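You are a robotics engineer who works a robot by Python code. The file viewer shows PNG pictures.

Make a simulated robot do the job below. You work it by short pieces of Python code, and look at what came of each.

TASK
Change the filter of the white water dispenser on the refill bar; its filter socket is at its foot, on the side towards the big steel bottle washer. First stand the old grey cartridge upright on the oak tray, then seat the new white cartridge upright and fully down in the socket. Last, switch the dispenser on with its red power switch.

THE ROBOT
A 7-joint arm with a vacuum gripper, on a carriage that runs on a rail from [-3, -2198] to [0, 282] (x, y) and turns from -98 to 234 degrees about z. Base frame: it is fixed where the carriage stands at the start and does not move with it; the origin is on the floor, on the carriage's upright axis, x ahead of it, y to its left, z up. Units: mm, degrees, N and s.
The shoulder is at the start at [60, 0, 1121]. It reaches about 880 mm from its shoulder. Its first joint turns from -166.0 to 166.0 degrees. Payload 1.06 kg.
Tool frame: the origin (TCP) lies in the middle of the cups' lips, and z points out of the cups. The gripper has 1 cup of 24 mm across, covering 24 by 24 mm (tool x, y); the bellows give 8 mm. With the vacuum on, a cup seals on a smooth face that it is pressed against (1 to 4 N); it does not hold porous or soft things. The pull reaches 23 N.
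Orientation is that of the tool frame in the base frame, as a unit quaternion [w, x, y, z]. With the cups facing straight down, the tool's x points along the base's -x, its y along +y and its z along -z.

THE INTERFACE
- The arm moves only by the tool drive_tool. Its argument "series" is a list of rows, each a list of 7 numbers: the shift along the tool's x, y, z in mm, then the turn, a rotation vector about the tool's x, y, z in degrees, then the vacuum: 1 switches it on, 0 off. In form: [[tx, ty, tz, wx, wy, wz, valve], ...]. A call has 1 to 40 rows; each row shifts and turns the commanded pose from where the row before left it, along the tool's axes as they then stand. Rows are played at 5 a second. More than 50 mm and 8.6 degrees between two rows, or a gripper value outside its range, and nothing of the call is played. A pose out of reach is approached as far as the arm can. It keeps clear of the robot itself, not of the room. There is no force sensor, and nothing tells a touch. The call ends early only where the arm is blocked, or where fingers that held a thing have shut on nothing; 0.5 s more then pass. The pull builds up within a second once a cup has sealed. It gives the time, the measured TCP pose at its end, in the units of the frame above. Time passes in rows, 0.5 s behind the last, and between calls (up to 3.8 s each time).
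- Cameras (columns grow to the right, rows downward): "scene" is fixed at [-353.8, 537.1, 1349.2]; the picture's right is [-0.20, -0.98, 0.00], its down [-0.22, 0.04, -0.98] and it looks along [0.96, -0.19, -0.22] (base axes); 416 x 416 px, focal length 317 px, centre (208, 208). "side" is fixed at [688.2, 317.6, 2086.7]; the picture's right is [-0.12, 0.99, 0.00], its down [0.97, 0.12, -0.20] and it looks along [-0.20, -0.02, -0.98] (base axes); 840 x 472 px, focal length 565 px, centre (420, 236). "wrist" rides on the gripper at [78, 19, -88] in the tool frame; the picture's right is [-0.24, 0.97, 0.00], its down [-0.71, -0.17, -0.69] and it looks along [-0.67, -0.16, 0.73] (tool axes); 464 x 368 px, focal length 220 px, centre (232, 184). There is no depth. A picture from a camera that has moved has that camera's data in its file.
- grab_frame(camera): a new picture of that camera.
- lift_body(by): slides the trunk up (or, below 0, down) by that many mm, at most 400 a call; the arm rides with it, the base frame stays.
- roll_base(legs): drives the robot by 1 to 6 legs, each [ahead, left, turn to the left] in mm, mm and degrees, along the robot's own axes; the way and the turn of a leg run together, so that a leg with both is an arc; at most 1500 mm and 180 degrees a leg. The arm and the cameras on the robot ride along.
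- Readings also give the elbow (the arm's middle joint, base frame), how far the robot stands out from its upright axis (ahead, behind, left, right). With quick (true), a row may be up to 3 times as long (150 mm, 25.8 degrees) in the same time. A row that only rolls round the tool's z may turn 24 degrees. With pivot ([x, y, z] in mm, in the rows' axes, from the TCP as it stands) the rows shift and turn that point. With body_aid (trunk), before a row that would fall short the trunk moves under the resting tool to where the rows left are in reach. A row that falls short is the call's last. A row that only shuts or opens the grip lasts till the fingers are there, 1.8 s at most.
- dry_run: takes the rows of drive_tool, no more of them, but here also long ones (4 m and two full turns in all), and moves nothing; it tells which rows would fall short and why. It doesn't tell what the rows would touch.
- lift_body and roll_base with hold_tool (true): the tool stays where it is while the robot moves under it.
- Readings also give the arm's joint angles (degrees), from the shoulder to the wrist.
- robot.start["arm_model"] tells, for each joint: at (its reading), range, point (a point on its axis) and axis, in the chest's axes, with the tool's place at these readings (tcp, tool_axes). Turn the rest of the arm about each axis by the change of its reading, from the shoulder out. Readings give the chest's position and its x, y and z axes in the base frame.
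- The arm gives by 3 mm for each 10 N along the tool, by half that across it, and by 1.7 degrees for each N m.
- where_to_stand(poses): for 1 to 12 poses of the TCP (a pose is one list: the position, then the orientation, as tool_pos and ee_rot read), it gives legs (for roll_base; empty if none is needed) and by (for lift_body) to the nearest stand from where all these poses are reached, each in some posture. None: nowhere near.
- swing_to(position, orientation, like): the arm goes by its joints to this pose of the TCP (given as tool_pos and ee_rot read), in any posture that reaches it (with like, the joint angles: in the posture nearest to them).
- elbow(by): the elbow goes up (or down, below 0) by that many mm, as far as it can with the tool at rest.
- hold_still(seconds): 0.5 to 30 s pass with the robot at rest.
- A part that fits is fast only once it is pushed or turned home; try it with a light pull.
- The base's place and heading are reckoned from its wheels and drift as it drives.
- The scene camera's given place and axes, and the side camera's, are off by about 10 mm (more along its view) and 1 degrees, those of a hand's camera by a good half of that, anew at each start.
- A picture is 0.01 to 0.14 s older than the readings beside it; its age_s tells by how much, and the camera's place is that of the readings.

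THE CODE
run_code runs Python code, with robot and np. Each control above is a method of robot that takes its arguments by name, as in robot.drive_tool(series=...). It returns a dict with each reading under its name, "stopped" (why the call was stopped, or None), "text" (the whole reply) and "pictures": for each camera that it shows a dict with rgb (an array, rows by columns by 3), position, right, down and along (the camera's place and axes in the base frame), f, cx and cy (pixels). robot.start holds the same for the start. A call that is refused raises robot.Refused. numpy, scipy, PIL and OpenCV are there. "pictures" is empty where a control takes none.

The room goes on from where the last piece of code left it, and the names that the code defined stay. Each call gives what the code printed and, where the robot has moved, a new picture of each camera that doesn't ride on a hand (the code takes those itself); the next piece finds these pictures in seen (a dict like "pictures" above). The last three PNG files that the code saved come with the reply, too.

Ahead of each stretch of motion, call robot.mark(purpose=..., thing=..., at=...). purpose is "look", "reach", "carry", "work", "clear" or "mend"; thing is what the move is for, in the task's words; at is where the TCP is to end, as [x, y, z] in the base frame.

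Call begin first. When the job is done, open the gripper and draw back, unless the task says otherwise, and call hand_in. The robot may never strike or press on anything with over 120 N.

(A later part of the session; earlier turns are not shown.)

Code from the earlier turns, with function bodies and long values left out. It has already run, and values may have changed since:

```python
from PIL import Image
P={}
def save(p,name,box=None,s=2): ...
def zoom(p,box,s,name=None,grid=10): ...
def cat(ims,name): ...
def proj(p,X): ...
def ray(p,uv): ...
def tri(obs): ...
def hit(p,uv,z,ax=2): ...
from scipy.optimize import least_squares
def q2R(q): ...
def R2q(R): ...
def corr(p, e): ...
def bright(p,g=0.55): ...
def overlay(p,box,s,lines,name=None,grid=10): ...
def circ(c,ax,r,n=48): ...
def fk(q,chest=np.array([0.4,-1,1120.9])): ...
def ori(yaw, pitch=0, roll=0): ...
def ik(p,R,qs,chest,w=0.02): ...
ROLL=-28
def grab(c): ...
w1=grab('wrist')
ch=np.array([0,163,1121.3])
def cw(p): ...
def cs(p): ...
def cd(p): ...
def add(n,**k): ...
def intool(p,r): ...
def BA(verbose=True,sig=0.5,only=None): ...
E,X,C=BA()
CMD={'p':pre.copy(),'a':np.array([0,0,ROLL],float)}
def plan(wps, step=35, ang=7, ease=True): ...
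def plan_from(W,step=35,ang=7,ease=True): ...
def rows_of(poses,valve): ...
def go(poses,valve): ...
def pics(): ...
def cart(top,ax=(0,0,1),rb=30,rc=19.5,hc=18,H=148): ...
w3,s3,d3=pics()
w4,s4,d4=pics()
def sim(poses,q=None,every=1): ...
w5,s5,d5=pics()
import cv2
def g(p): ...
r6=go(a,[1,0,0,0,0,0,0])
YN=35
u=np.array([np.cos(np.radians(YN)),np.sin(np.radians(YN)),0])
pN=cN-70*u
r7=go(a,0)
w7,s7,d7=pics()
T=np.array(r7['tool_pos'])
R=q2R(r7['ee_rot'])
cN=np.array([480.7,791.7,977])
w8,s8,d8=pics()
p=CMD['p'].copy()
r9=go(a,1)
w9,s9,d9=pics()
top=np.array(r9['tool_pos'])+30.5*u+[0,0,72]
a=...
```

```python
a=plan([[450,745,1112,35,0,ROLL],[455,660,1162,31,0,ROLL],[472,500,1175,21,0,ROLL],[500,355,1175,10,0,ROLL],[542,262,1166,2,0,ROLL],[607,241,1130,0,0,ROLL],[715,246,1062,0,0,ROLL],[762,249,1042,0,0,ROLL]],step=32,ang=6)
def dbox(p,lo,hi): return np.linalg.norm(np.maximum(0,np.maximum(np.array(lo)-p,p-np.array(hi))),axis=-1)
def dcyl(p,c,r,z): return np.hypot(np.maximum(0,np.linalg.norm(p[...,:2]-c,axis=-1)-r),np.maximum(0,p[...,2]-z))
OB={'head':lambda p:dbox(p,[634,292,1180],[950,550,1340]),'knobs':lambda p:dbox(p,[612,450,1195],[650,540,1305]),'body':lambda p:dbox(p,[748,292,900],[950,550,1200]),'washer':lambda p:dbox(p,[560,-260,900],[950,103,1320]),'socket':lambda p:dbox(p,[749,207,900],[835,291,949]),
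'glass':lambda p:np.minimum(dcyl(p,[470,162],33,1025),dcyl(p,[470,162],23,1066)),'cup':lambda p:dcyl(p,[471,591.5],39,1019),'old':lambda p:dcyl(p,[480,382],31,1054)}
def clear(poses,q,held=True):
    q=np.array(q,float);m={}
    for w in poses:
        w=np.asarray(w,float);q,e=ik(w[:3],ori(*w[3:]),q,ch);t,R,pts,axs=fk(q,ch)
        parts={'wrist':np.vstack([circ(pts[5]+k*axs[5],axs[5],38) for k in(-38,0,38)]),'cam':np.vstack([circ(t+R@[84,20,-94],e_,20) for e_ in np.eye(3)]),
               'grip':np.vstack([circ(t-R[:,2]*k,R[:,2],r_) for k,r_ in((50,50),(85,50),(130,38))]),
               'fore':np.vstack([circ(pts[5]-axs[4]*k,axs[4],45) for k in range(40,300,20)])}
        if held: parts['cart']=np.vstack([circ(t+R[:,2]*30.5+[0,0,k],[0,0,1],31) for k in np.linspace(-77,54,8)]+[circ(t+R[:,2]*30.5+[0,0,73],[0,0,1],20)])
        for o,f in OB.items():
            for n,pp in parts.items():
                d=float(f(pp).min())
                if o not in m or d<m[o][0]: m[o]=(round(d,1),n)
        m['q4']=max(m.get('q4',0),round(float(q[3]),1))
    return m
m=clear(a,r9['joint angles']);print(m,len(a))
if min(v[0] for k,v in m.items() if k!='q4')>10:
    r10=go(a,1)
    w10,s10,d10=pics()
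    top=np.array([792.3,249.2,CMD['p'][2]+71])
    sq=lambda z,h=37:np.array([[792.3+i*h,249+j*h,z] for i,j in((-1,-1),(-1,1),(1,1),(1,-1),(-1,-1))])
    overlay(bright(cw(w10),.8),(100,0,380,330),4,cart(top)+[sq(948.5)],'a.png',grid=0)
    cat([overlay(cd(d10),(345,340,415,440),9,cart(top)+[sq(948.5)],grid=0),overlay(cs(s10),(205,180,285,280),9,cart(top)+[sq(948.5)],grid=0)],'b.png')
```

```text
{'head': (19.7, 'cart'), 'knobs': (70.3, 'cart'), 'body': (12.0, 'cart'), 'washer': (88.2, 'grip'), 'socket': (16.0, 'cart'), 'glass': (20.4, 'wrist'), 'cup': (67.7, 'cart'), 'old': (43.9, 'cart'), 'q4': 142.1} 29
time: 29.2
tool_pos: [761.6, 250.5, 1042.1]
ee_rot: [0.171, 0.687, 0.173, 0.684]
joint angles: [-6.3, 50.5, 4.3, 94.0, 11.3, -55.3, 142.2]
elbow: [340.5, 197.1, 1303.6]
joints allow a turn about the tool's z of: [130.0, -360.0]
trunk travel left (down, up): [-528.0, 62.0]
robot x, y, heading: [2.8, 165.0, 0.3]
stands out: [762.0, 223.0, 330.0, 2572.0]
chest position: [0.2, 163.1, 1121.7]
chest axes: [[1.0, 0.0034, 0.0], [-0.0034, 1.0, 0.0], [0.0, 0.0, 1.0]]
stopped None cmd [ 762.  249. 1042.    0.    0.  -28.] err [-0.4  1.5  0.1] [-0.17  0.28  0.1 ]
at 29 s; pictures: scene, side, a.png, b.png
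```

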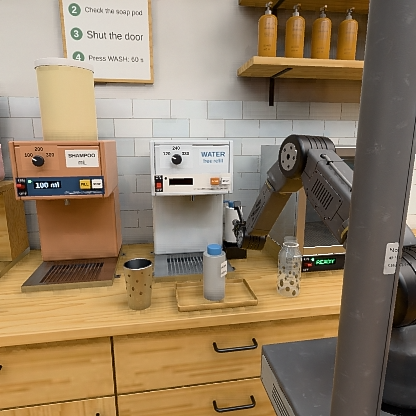

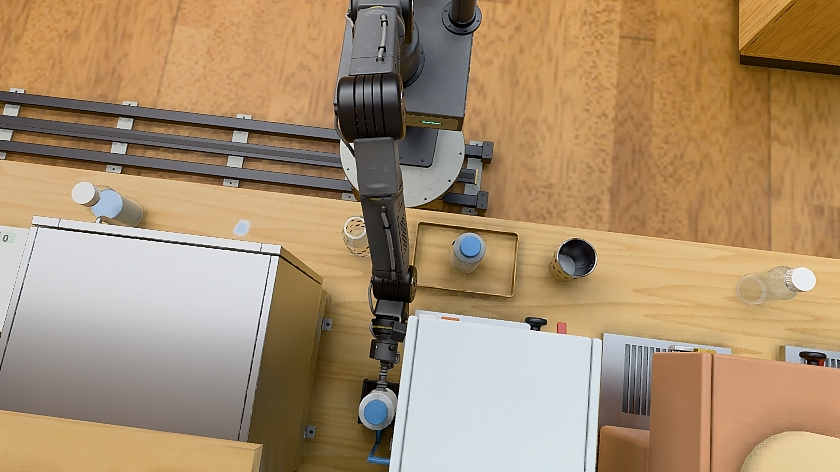

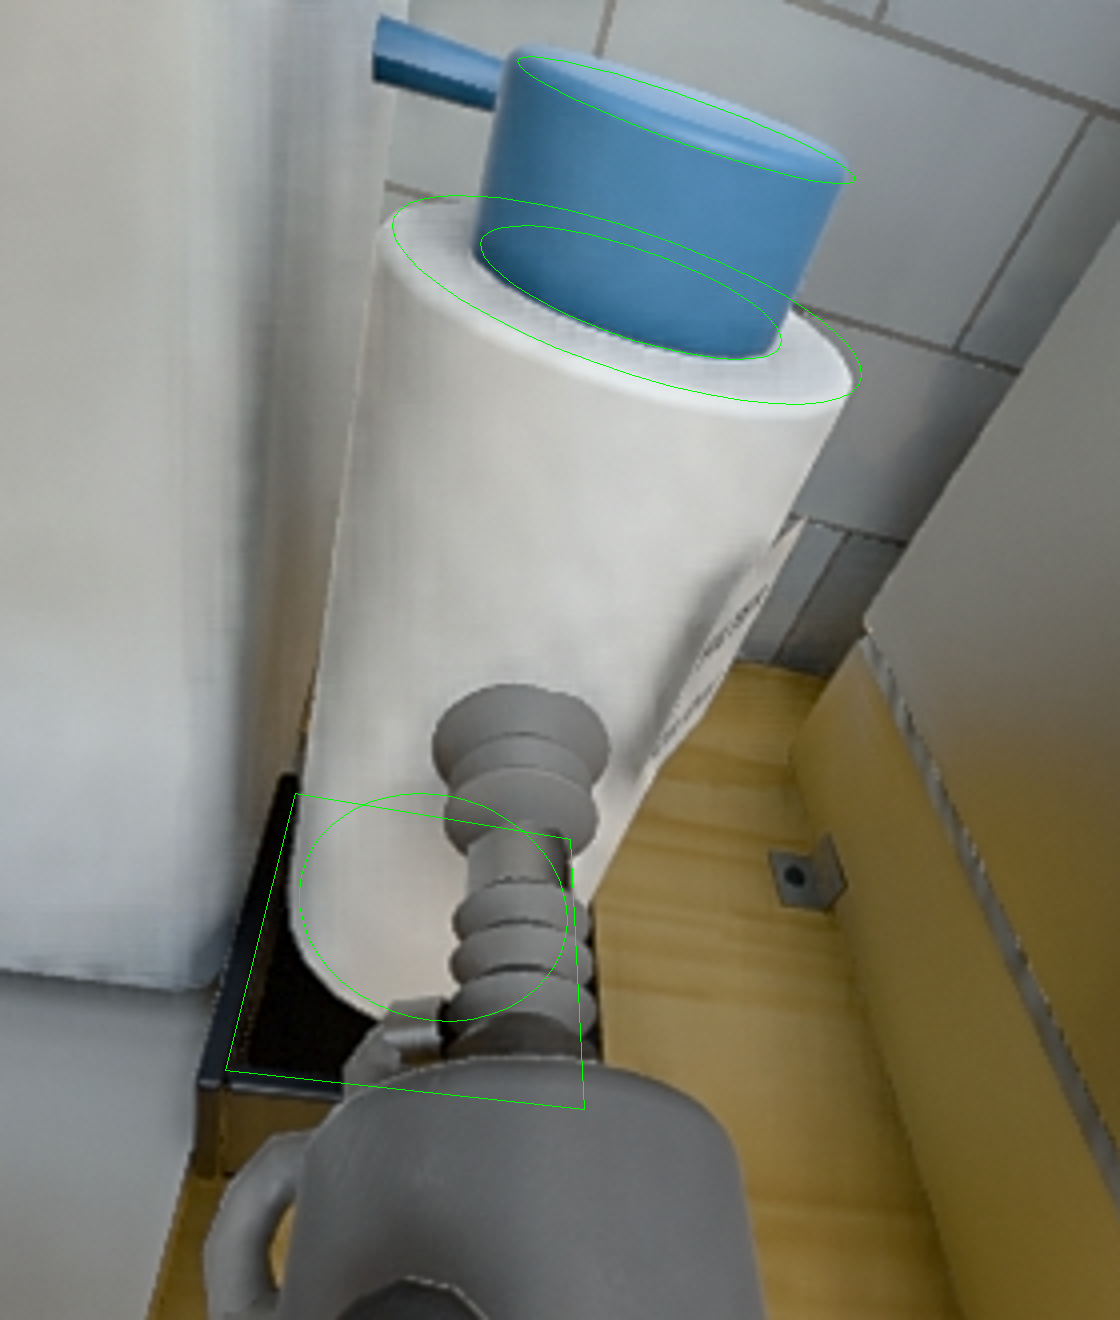

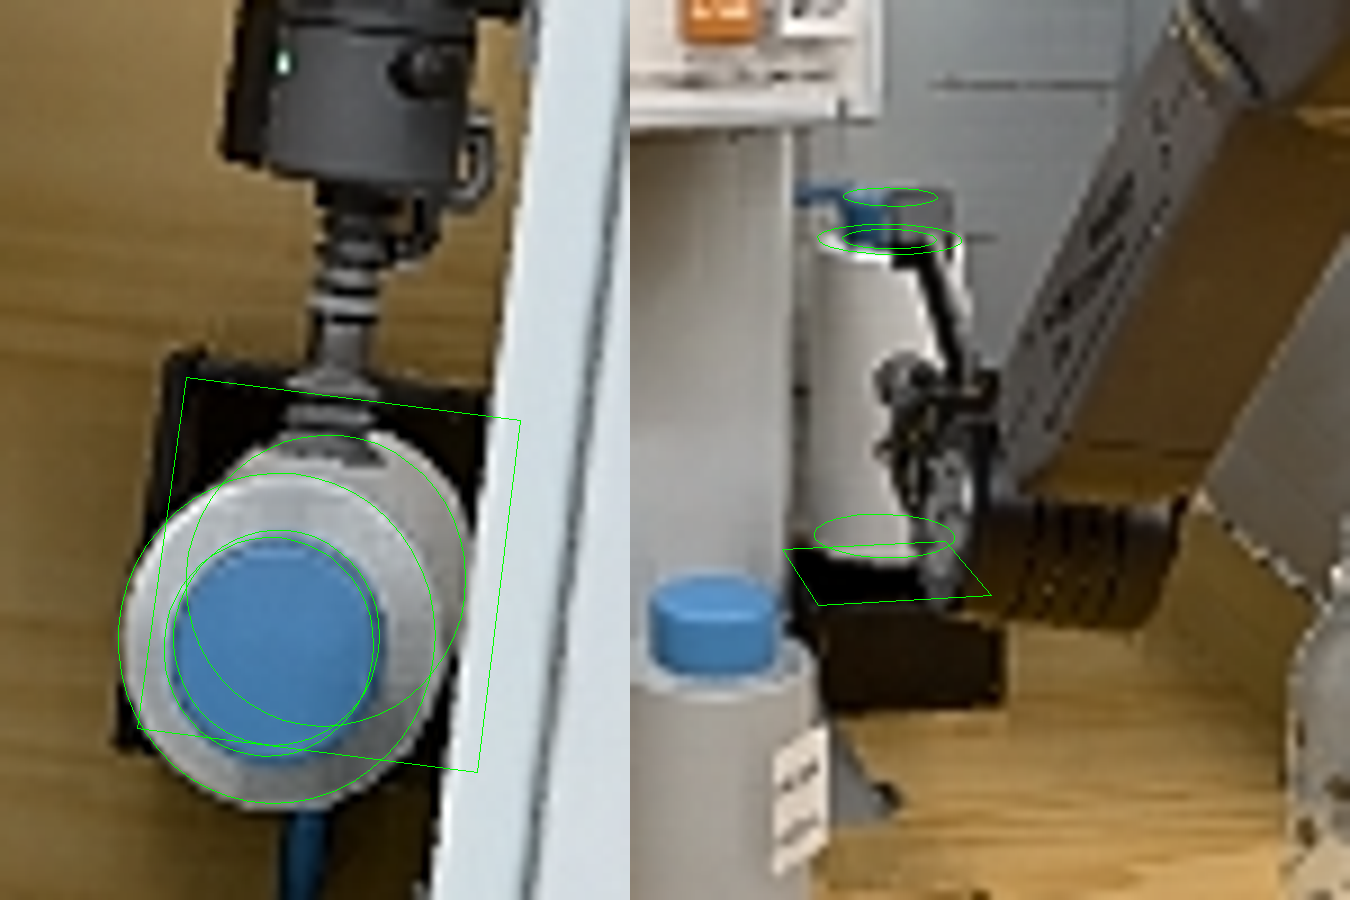

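```python
robot.mark(purpose='carry',thing='new white cartridge',at=[762,249,981])
a=[[762,248.8,z,0,0,ROLL] for z in (1037,1028,1018,1007,997,990,985.5,982.5,981)]
r11=go(a,1)
w11,s11,d11=pics()
cat([zoom(bright(w11,.8),(130,0,330,290),4,grid=0),zoom(bright(w3,.8),(130,0,330,290),4,grid=0)],'a.png')
cat([overlay(cd(d11),(345,340,415,440),9,cart(X['old']),grid=0),overlay(cs(s11),(205,180,285,280),9,cart(X['old']),grid=0)],'b.png')
def capc(p):
    im=np.asarray(p['rgb']).astype(float);m=((im[...,2]-im[...,0])>35);m[:,:215]=0;m[110:]=0;m[:,320:]=0
    m=cv2.morphologyEx(m.astype(np.uint8),cv2.MORPH_OPEN,cv2.getStructuringElement(cv2.MORPH_ELLIPSE,(25,25)))
    y,x=np.nonzero(m);return round(x.mean(),2),round(y.mean(),2),len(x)
for n,w in dict(w3=w3,w4=w4,w5=w5,w8=w8,w9=w9,w10=w10,w11=w11).items(): print(n,capc(w),w['position'])
```

```text
time: 31.1
tool_pos: [761.8, 248.3, 984.1]
ee_rot: [0.172, 0.686, 0.171, 0.686]
joint angles: [-5.8, 58.6, 4.8, 90.7, 9.9, -60.2, 143.0]
elbow: [360.4, 198.6, 1260.9]
joints allow a turn about the tool's z of: [110.0, -360.0]
trunk travel left (down, up): [-528.0, 62.0]
robot x, y, heading: [2.8, 165.0, 0.3]
stands out: [763.0, 223.0, 330.0, 2572.0]
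chest position: [0.2, 163.1, 1121.7]
chest axes: [[1.0, 0.0034, 0.0], [-0.0034, 1.0, 0.0], [0.0, 0.0, 1.0]]
stopped None cmd [762.  248.8 981.    0.    0.  -28. ] err [-0.2 -0.5  3.1] [-0.07 -0.02 -0.08]
w3 (np.float64(263.61), np.float64(48.46), 5232) [ 676.5  270.4 1060.5]
w4 (np.float64(262.54), np.float64(48.45), 5187) [ 666.1  266.3 1136.1]
w5 (np.float64(261.94), np.float64(48.61), 5291) [ 378.3  317.9 1059.4]
w8 (np.float64(262.21), np.float64(50.57), 5247) [ 374.2  741.6 1054.1]
w9 (np.float64(261.69), np.float64(50.68), 5217) [ 370.8  737.  1106. ]
w10 (np.float64(262.41), np.float64(51.04), 5108) [ 674.1  270.2 1120.7]
w11 (np.float64(262.51), np.float64(51.0), 5221) [ 674.4  268.5 1062.2]
at 31 s; pictures: scene, side, a.png, b.png
```

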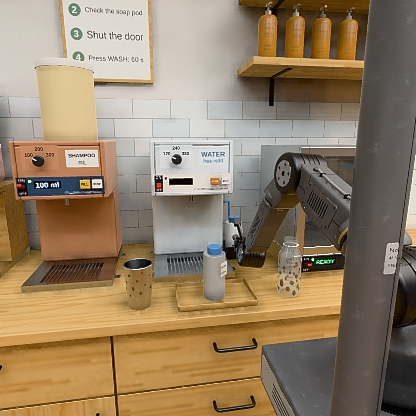

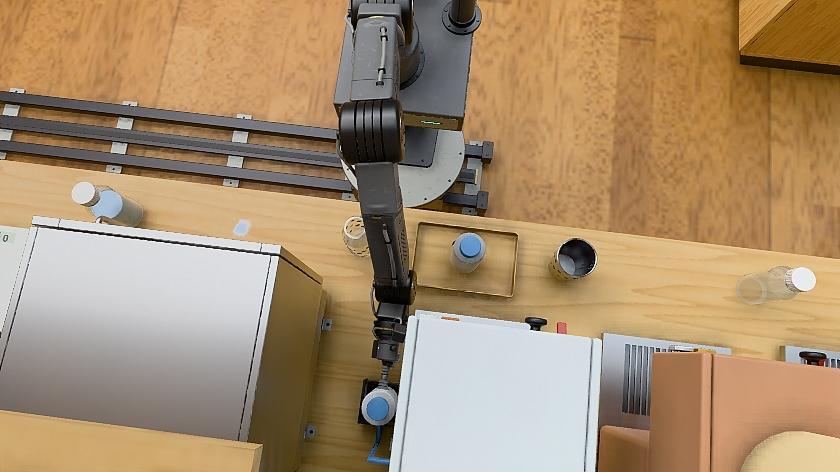

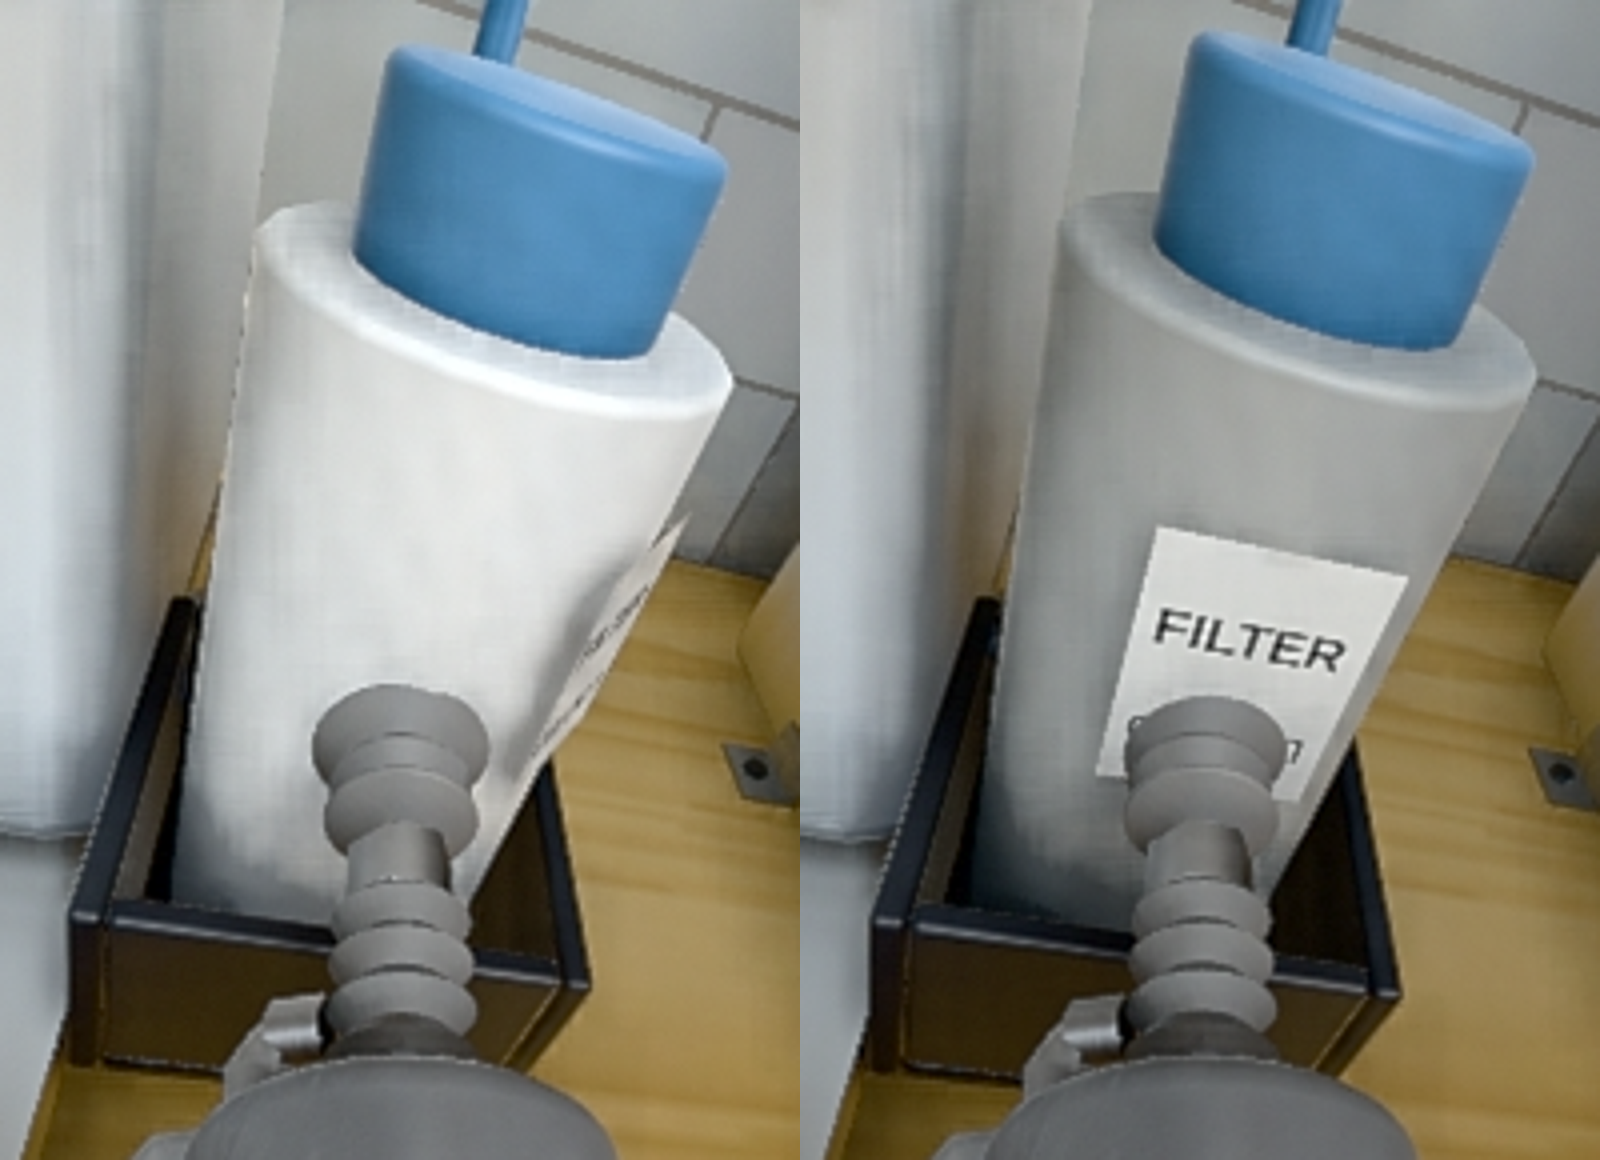

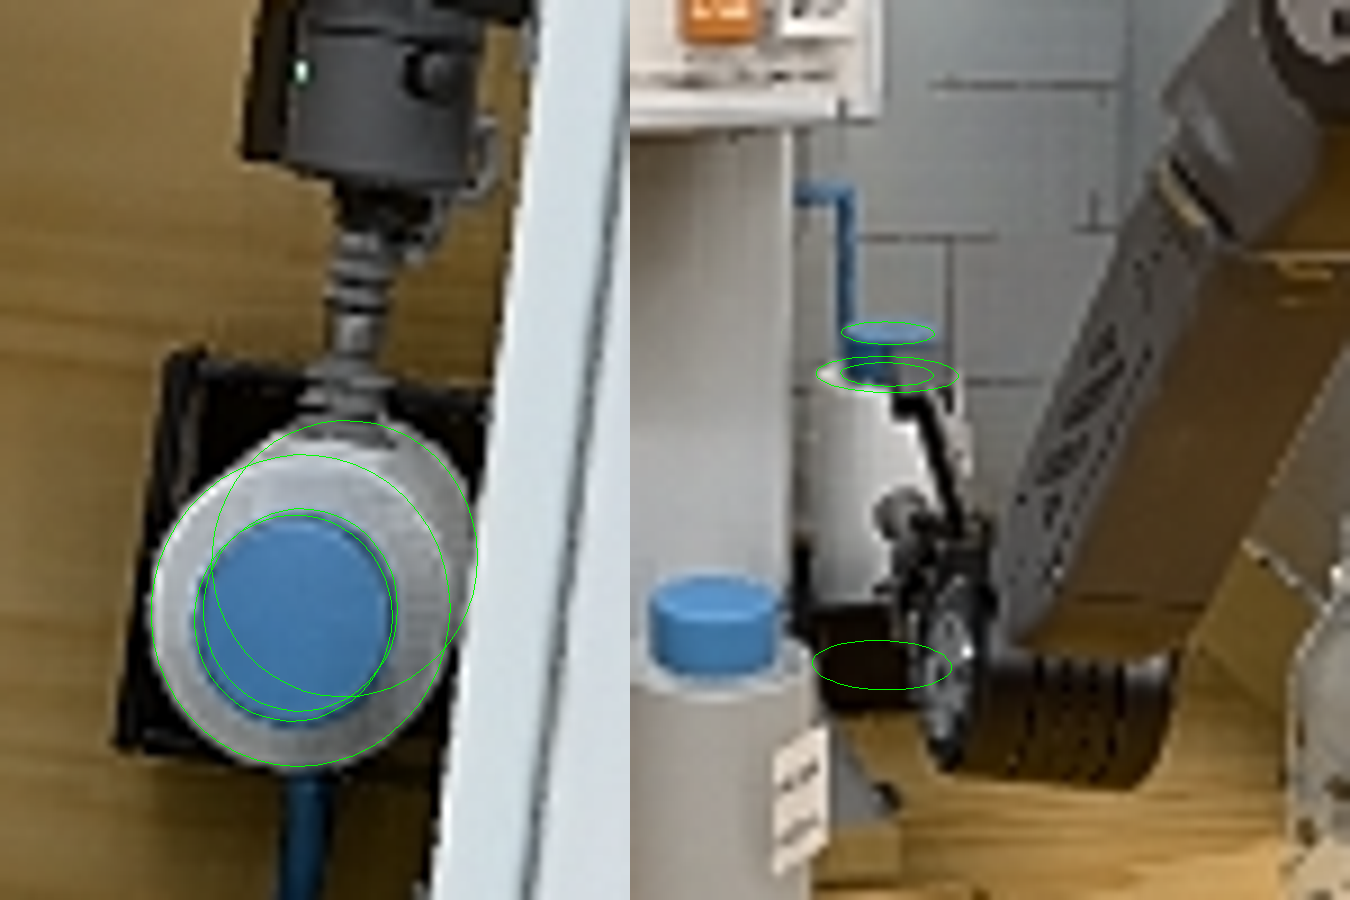

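```python
robot.mark(purpose='clear',thing='new white cartridge',at=[680,247,1040])
a=[[762,248.8,z,0,0,ROLL] for z in(981,981.5,982)]
a+=plan_from([a[-1],[740,248.8,983,0,0,ROLL],[680,247,1040,0,0,ROLL]],step=30)
r12=go(a,0)
w12,s12,d12=pics()
robot.mark(purpose='reach',thing='red power switch',at=[622,527,1183])
a=plan([[600,250,1118,0,0,ROLL],[550,305,1160,4,0,ROLL],[552,430,1176,10,0,ROLL]],step=38)
m=clear(a,r12['joint angles'],False);print(m)
if min(v[0] for k,v in m.items() if k!='q4')>10:
    r13=go(a,0)
    w13,s13,d13=pics()
    overlay(cw(w13),(0,0,464,368),3,[X['sw']],'b.png',grid=0)
overlay(bright(cw(w12),.8),(140,30,310,260),5,cart(X['old']),'a.png',grid=0)
```

```text
time: 34.0
tool_pos: [678.7, 248.8, 1039.9]
ee_rot: [0.172, 0.686, 0.171, 0.686]
joint angles: [-6.1, 42.6, 5.9, 112.8, 11.7, -66.4, 143.3]
elbow: [309.9, 194.4, 1339.6]
joints allow a turn about the tool's z of: [120.0, -360.0]
trunk travel left (down, up): [-528.0, 62.0]
robot x, y, heading: [2.8, 165.0, 0.3]
stands out: [680.0, 223.0, 330.0, 2572.0]
chest position: [0.3, 163.1, 1121.3]
chest axes: [[1.0, 0.0034, -0.0001], [-0.0034, 1.0, 0.0], [0.0001, 0.0, 1.0]]
stopped None cmd [ 680.  247. 1040.    0.    0.  -28.] err [-1.3  1.8 -0.1] [-0.07 -0.02 -0.08]
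{'head': (58.7, 'cam'), 'knobs': (112.6, 'grip'), 'body': (126.5, 'grip'), 'washer': (94.1, 'grip'), 'socket': (136.9, 'grip'), 'glass': (18.6, 'fore'), 'cup': (156.5, 'grip'), 'old': (60.8, 'wrist'), 'q4': 136.6}
time: 37.2
tool_pos: [550.6, 430.2, 1175.7]
ee_rot: [0.111, 0.669, 0.231, 0.698]
joint angles: [-20.2, 18.1, 19.6, 124.8, 34.0, -59.9, 126.6]
elbow: [182.7, 223.9, 1426.3]
joints allow a turn about the tool's z of: [50.0, -310.0]
trunk travel left (down, up): [-528.0, 62.0]
robot x, y, heading: [2.8, 165.0, 0.3]
stands out: [554.0, 223.0, 330.0, 2572.0]
chest position: [0.2, 163.0, 1121.3]
chest axes: [[1.0, 0.0034, 0.0], [-0.0034, 1.0, 0.0001], [0.0, -0.0001, 1.0]]
stopped None cmd [ 552.  430. 1176.   10.    0.  -28.] err [-1.4  0.2 -0.3] [-0.1   0.06  0.01]
at 37 s; pictures: scene, side, b.png, a.png
```

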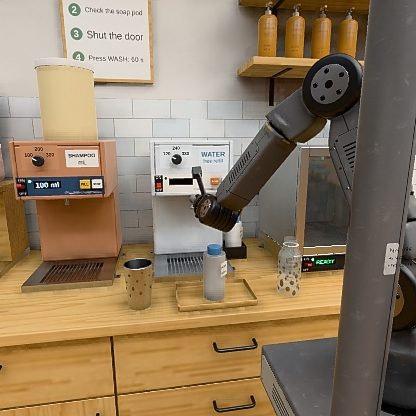

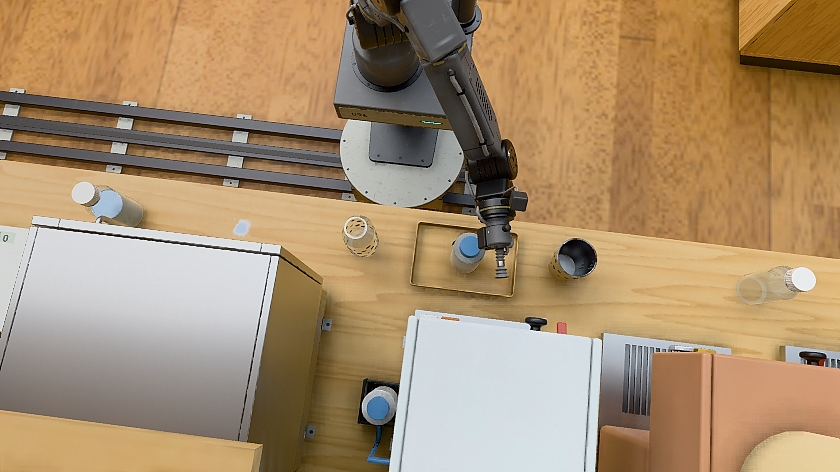

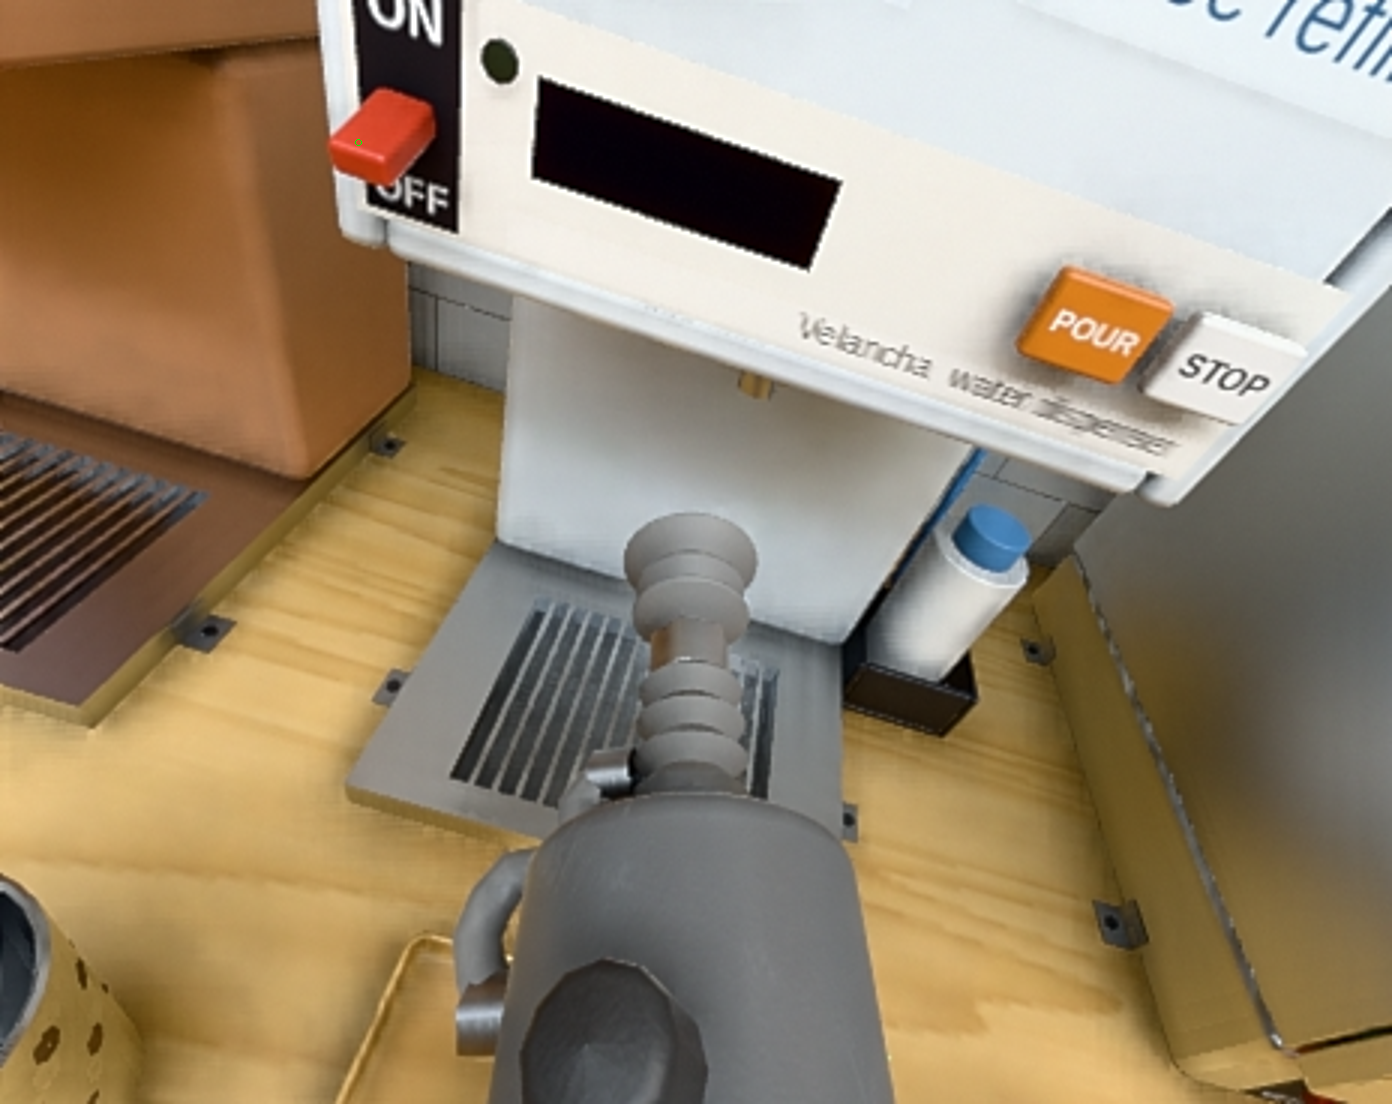

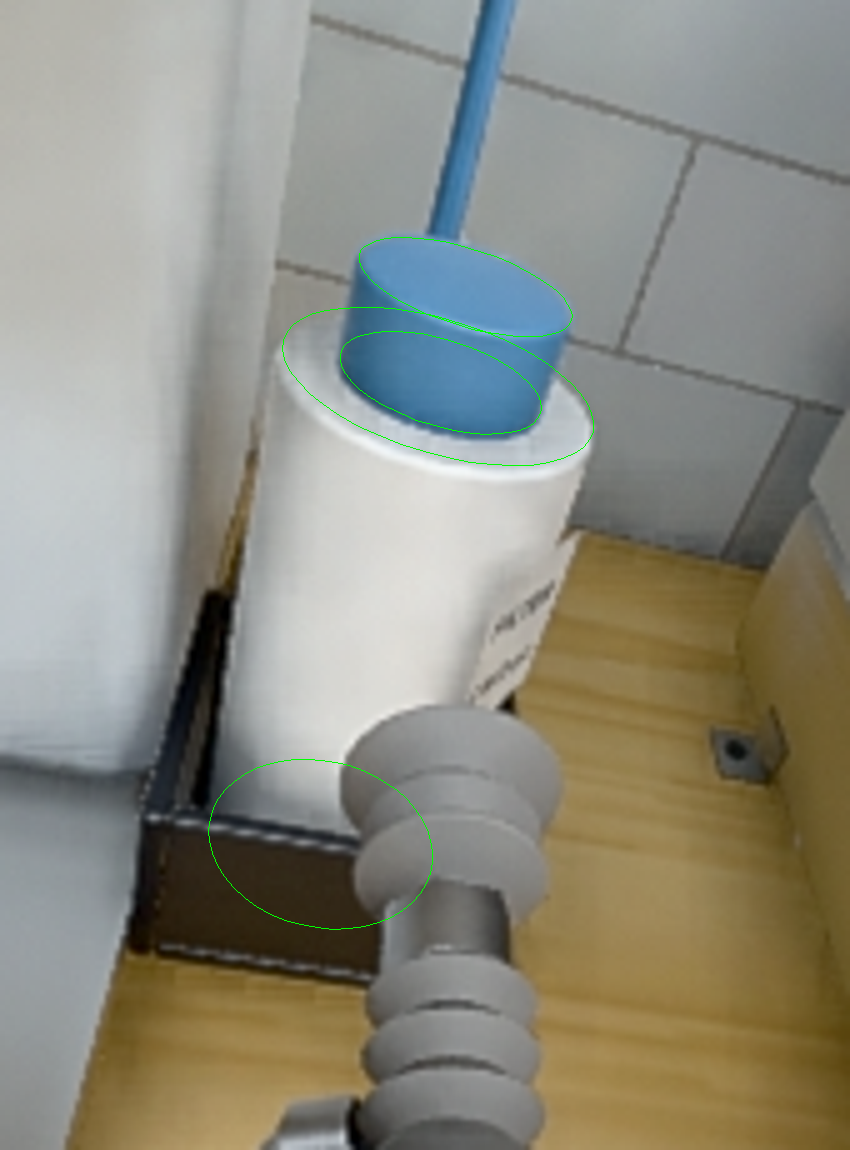

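```python
zoom(w13,(100,0,190,90),12,'a.png')
cat([zoom(s13,(148,170,200,198),14),zoom(s13,(10,172,45,200),14)],'b.png')
W13=cw(w13);S=cs(s13)
print('led',tri([(W13,np.array([166.6,20.3])),(S,np.array([165.8,178.3]))]))
print('dispBR',tri([(W13,np.array([269.7,90])),(cs(P['scene']),np.array([193,185])),(cw(w1),np.array([436.3,226.5]))]))
print('dispTR',tri([(W13,np.array([280.7,60.3])),(cs(P['scene']),np.array([193,178])),(cw(w1),np.array([444.7,236.7]))]))
```

```text
led (array([ 639.2,  505.4, 1226. ]), [array([0. , 0.5]), array([-0. , -0.1])])
dispBR (array([ 641. ,  421.6, 1204.1]), [array([-0.1,  0.1]), array([-0.2, -0.5]), array([-1. , -0.7])])
dispTR (array([ 640.1,  421.4, 1225.5]), [array([0.3, 0.7]), array([-0.2, -0.2]), array([-0.3, -0.2])])
at 37 s; pictures: a.png, b.png
```

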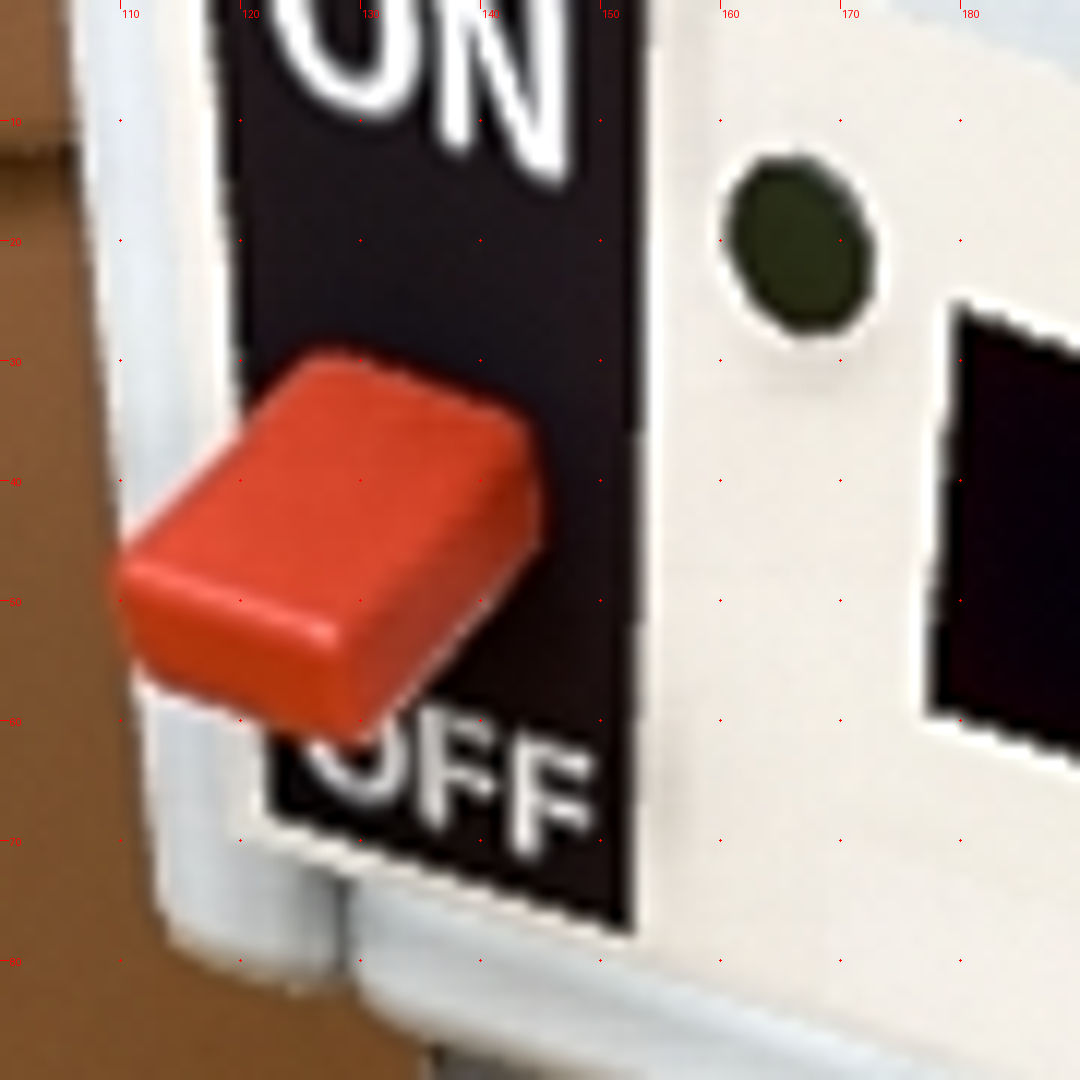

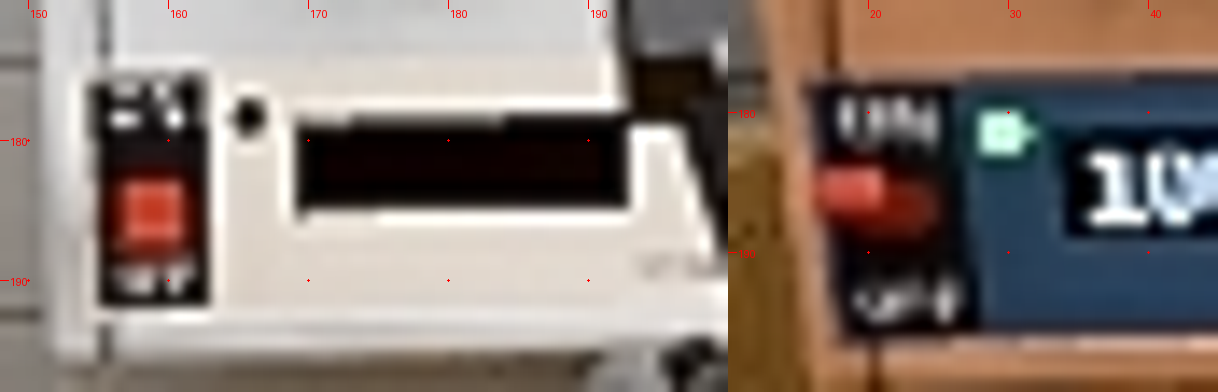

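```python
D=cd(d13)
def lev(x):
    px,py,pz,L,th,w,t=x;th=np.radians(th)
    d=np.array([-np.cos(th),0,np.sin(th)]);n=np.array([np.sin(th),0,np.cos(th)]);o=np.array([px,py,pz]);y=np.array([0,1,0])
    return lambda a,b,c:o+a*L*d+b*w/2*y+c*t/2*n
ob=[(W13,(1,1,1),(109,46.6)),(W13,(1,-1,1),(128,53)),(W13,(1,-1,-1),(129.5,63)),(W13,(1,1,-1),(111,56.5)),(W13,(0,1,1),(126.5,28)),(W13,(0,-1,1),(144.3,34.7)),(W13,(0,-1,-1),(145.5,45)),
(D,(1,1,1),(566.7,322.8)),(D,(1,-1,1),(557.7,321.8)),(S,(0,0,1),(158.8,182.7)),(S,(1,0,-1),(158.8,188.7))]
s=least_squares(lambda x:np.concatenate([proj(c,lev(x)(*k))-uv for c,k,uv in ob]),[638,526,1210,22,-15,14,8]);print(s.x.round(1),s.fun.round(1))
f=lev(s.x)
for k in((1,0,1),(1,0,-1),(0,0,0)):print(k,f(*k).round(1))
for uv in((122,68),(153,78)):print(hit(W13,uv,639.5,0).round(1))
for uv in((159,175.5),(159,192)):print(hit(S,uv,639.5,0).round(1))
```

```text
[ 639.5  527.6 1209.9   25.1  -17.7   13.1    7.1] [-0.6 -0.2 -0.2 -0.1  0.4 -0.   0.3  0.3 -0.   0.6 -0.1 -0.   0.2 -0.4
 -0.3  0.1  0.3  0.  -0.1 -0.2  0.1 -0.5]
(1, 0, 1) [ 614.4  527.6 1205.6]
(1, 0, -1) [ 616.6  527.6 1198.9]
(0, 0, 0) [ 639.5  527.6 1209.9]
[ 639.5  540.4 1184.2]
[ 639.5  514.5 1184.4]
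[ 639.5  525.8 1234.7]
[ 639.5  527.5 1183.4]
at 37 s; pictures: none, as the robot has not moved
```

```python
robot.mark(purpose='reach',thing='red power switch',at=[623,527.6,1179])
a=plan([[585,505,1176,10,0,ROLL],[623,527.6,1178,10,0,ROLL]],step=30)
r14=go(a,0)
w14,s14,d14=pics()
robot.mark(purpose='work',thing='red power switch',at=[623,527.6,1200])
a=[[623,527.6,z,10,0,ROLL] for z in(1182,1186,1190,1194,1197.5,1200)]
r15=go(a,0)
w15,s15,d15=pics()
cat([zoom(w14,(160,70,400,250),3,grid=0),zoom(w15,(160,70,400,250),3,grid=0)],'a.png')
cat([zoom(s15,(140,140,240,220),8,grid=0),zoom(d15,(520,280,600,350),8,grid=0)],'b.png')
```

```text
time: 39.1
tool_pos: [623.7, 529.2, 1179.0]
ee_rot: [0.111, 0.669, 0.231, 0.698]
joint angles: [-27.6, 33.8, 18.3, 98.6, 41.0, -55.2, 113.8]
elbow: [242.3, 272.0, 1376.1]
joints allow a turn about the tool's z of: [140.0, -360.0]
trunk travel left (down, up): [-528.0, 62.0]
robot x, y, heading: [2.8, 165.0, 0.3]
stands out: [627.0, 223.0, 396.0, 2572.0]
chest position: [-0.3, 163.0, 1121.4]
chest axes: [[1.0, 0.0034, 0.0], [-0.0034, 1.0, 0.0], [0.0, 0.0, 1.0]]
stopped None cmd [ 623.   527.6 1178.    10.     0.   -28. ] err [0.7 1.6 1. ] [-0.1   0.06  0.01]
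time: 40.7
tool_pos: [623.5, 529.7, 1200.3]
ee_rot: [0.111, 0.669, 0.231, 0.698]
joint angles: [-27.3, 31.7, 18.6, 98.0, 42.7, -53.3, 111.7]
elbow: [232.9, 266.9, 1389.5]
joints allow a turn about the tool's z of: [150.0, -360.0]
trunk travel left (down, up): [-528.0, 62.0]
robot x, y, heading: [2.8, 165.0, 0.3]
stands out: [627.0, 223.0, 396.0, 2572.0]
chest position: [-0.4, 162.9, 1121.4]
chest axes: [[1.0, 0.0034, 0.0001], [-0.0034, 1.0, 0.0], [-0.0001, 0.0, 1.0]]
stopped None cmd [ 623.   527.6 1200.    10.     0.   -28. ] err [0.5 2.1 0.3] [-0.1   0.06  0.01]
at 41 s; pictures: scene, side, a.png, b.png
```

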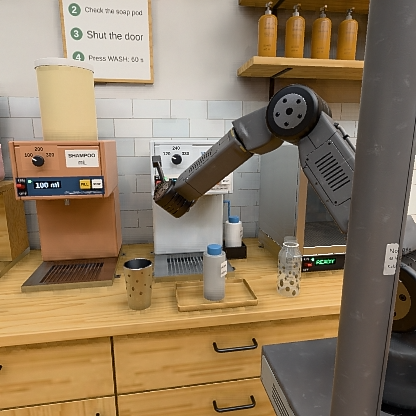

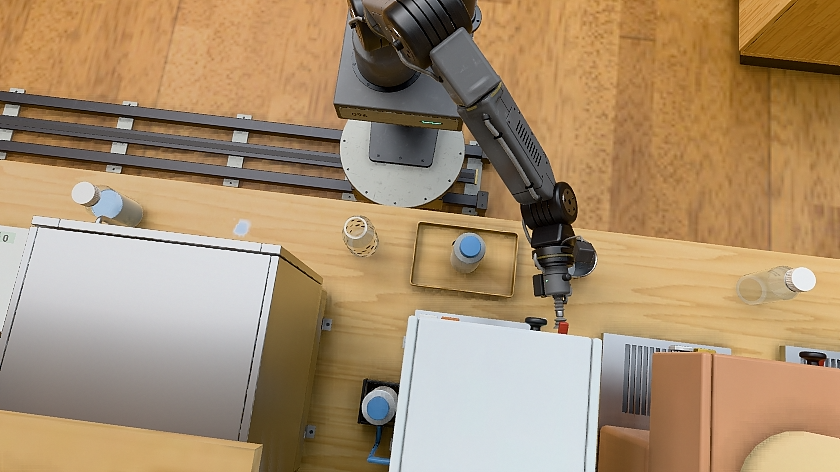

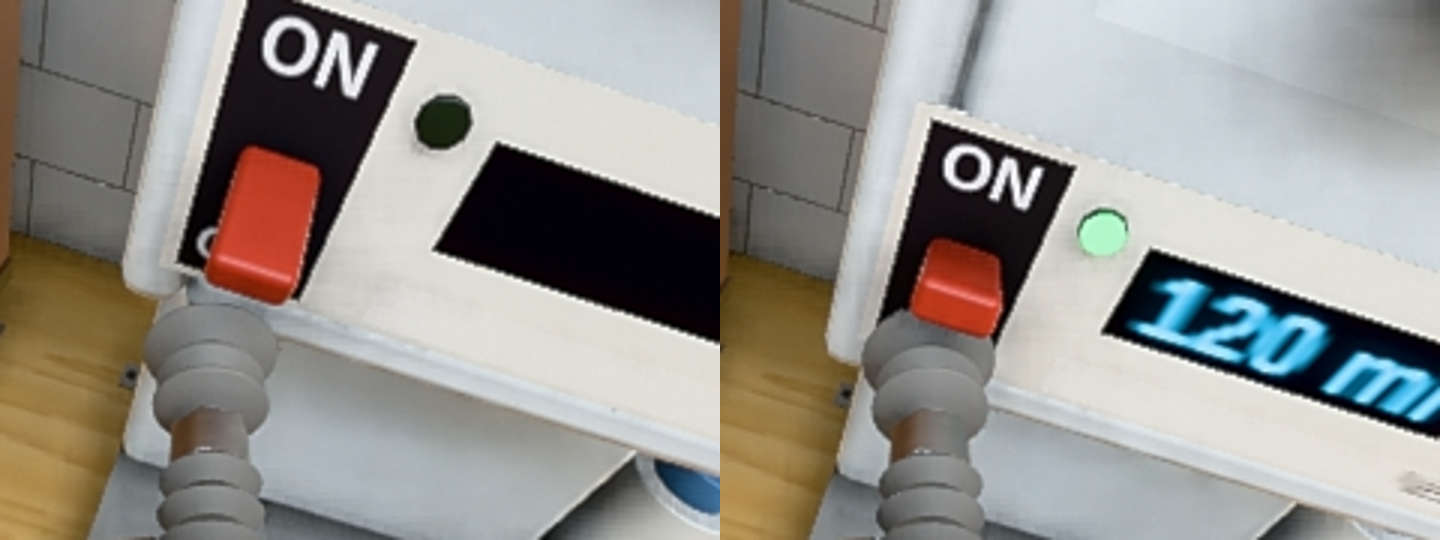

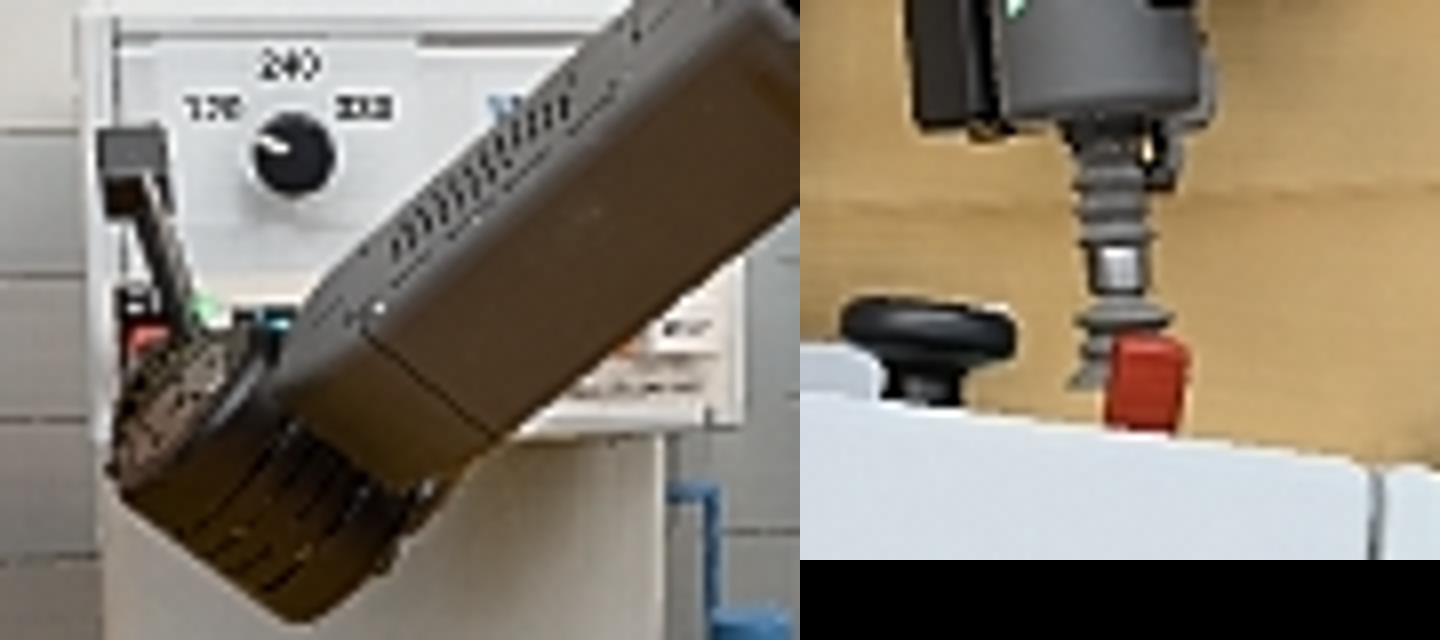

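```python
robot.mark(purpose='clear',thing='red power switch',at=[480,500,1215])
a=plan([[600,523.5,1197,10,0,ROLL],[480,500,1215,14,0,ROLL]],step=35)
print(clear(a,r15['joint angles'],False))
r16=go(a,0)
w16,s16,d16=pics()
overlay(cw(w16),(0,0,464,368),3,cart(X['old']),'a.png',grid=0)
cat([zoom(P['scene'],(0,120,330,330),2,grid=0),zoom(s16,(0,120,330,330),3,grid=0)],'b.png')
Image.blend(Image.fromarray(np.asarray(P['side']['rgb']).astype(np.uint8)),Image.fromarray(np.asarray(d16['rgb']).astype(np.uint8)),.5).resize((1680,944),Image.BICUBIC).save('c.png')
```

```text
{'head': (61.1, 'grip'), 'knobs': (39.1, 'grip'), 'body': (175.1, 'grip'), 'washer': (309.1, 'fore'), 'socket': (338.2, 'grip'), 'glass': (282.3, 'fore'), 'cup': (136.2, 'grip'), 'old': (119.5, 'grip'), 'q4': 124.9}
time: 42.5
tool_pos: [476.2, 497.9, 1215.8]
ee_rot: [0.087, 0.66, 0.252, 0.703]
joint angles: [-29.4, 11.5, 24.0, 125.6, 46.6, -60.1, 118.1]
elbow: [139.0, 226.5, 1439.3]
joints allow a turn about the tool's z of: [50.0, -290.0]
trunk travel left (down, up): [-528.0, 62.0]
robot x, y, heading: [2.8, 165.0, 0.3]
stands out: [481.0, 223.0, 357.0, 2572.0]
chest position: [-0.4, 162.9, 1121.4]
chest axes: [[1.0, 0.0034, 0.0001], [-0.0034, 1.0, 0.0001], [-0.0001, -0.0001, 1.0]]
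stopped None cmd [ 480.  500. 1215.   14.    0.  -28.] err [-3.8 -2.1  0.8] [ 0.08 -0.14 -0.16]
at 43 s; pictures: scene, side, a.png, b.png, c.png
```

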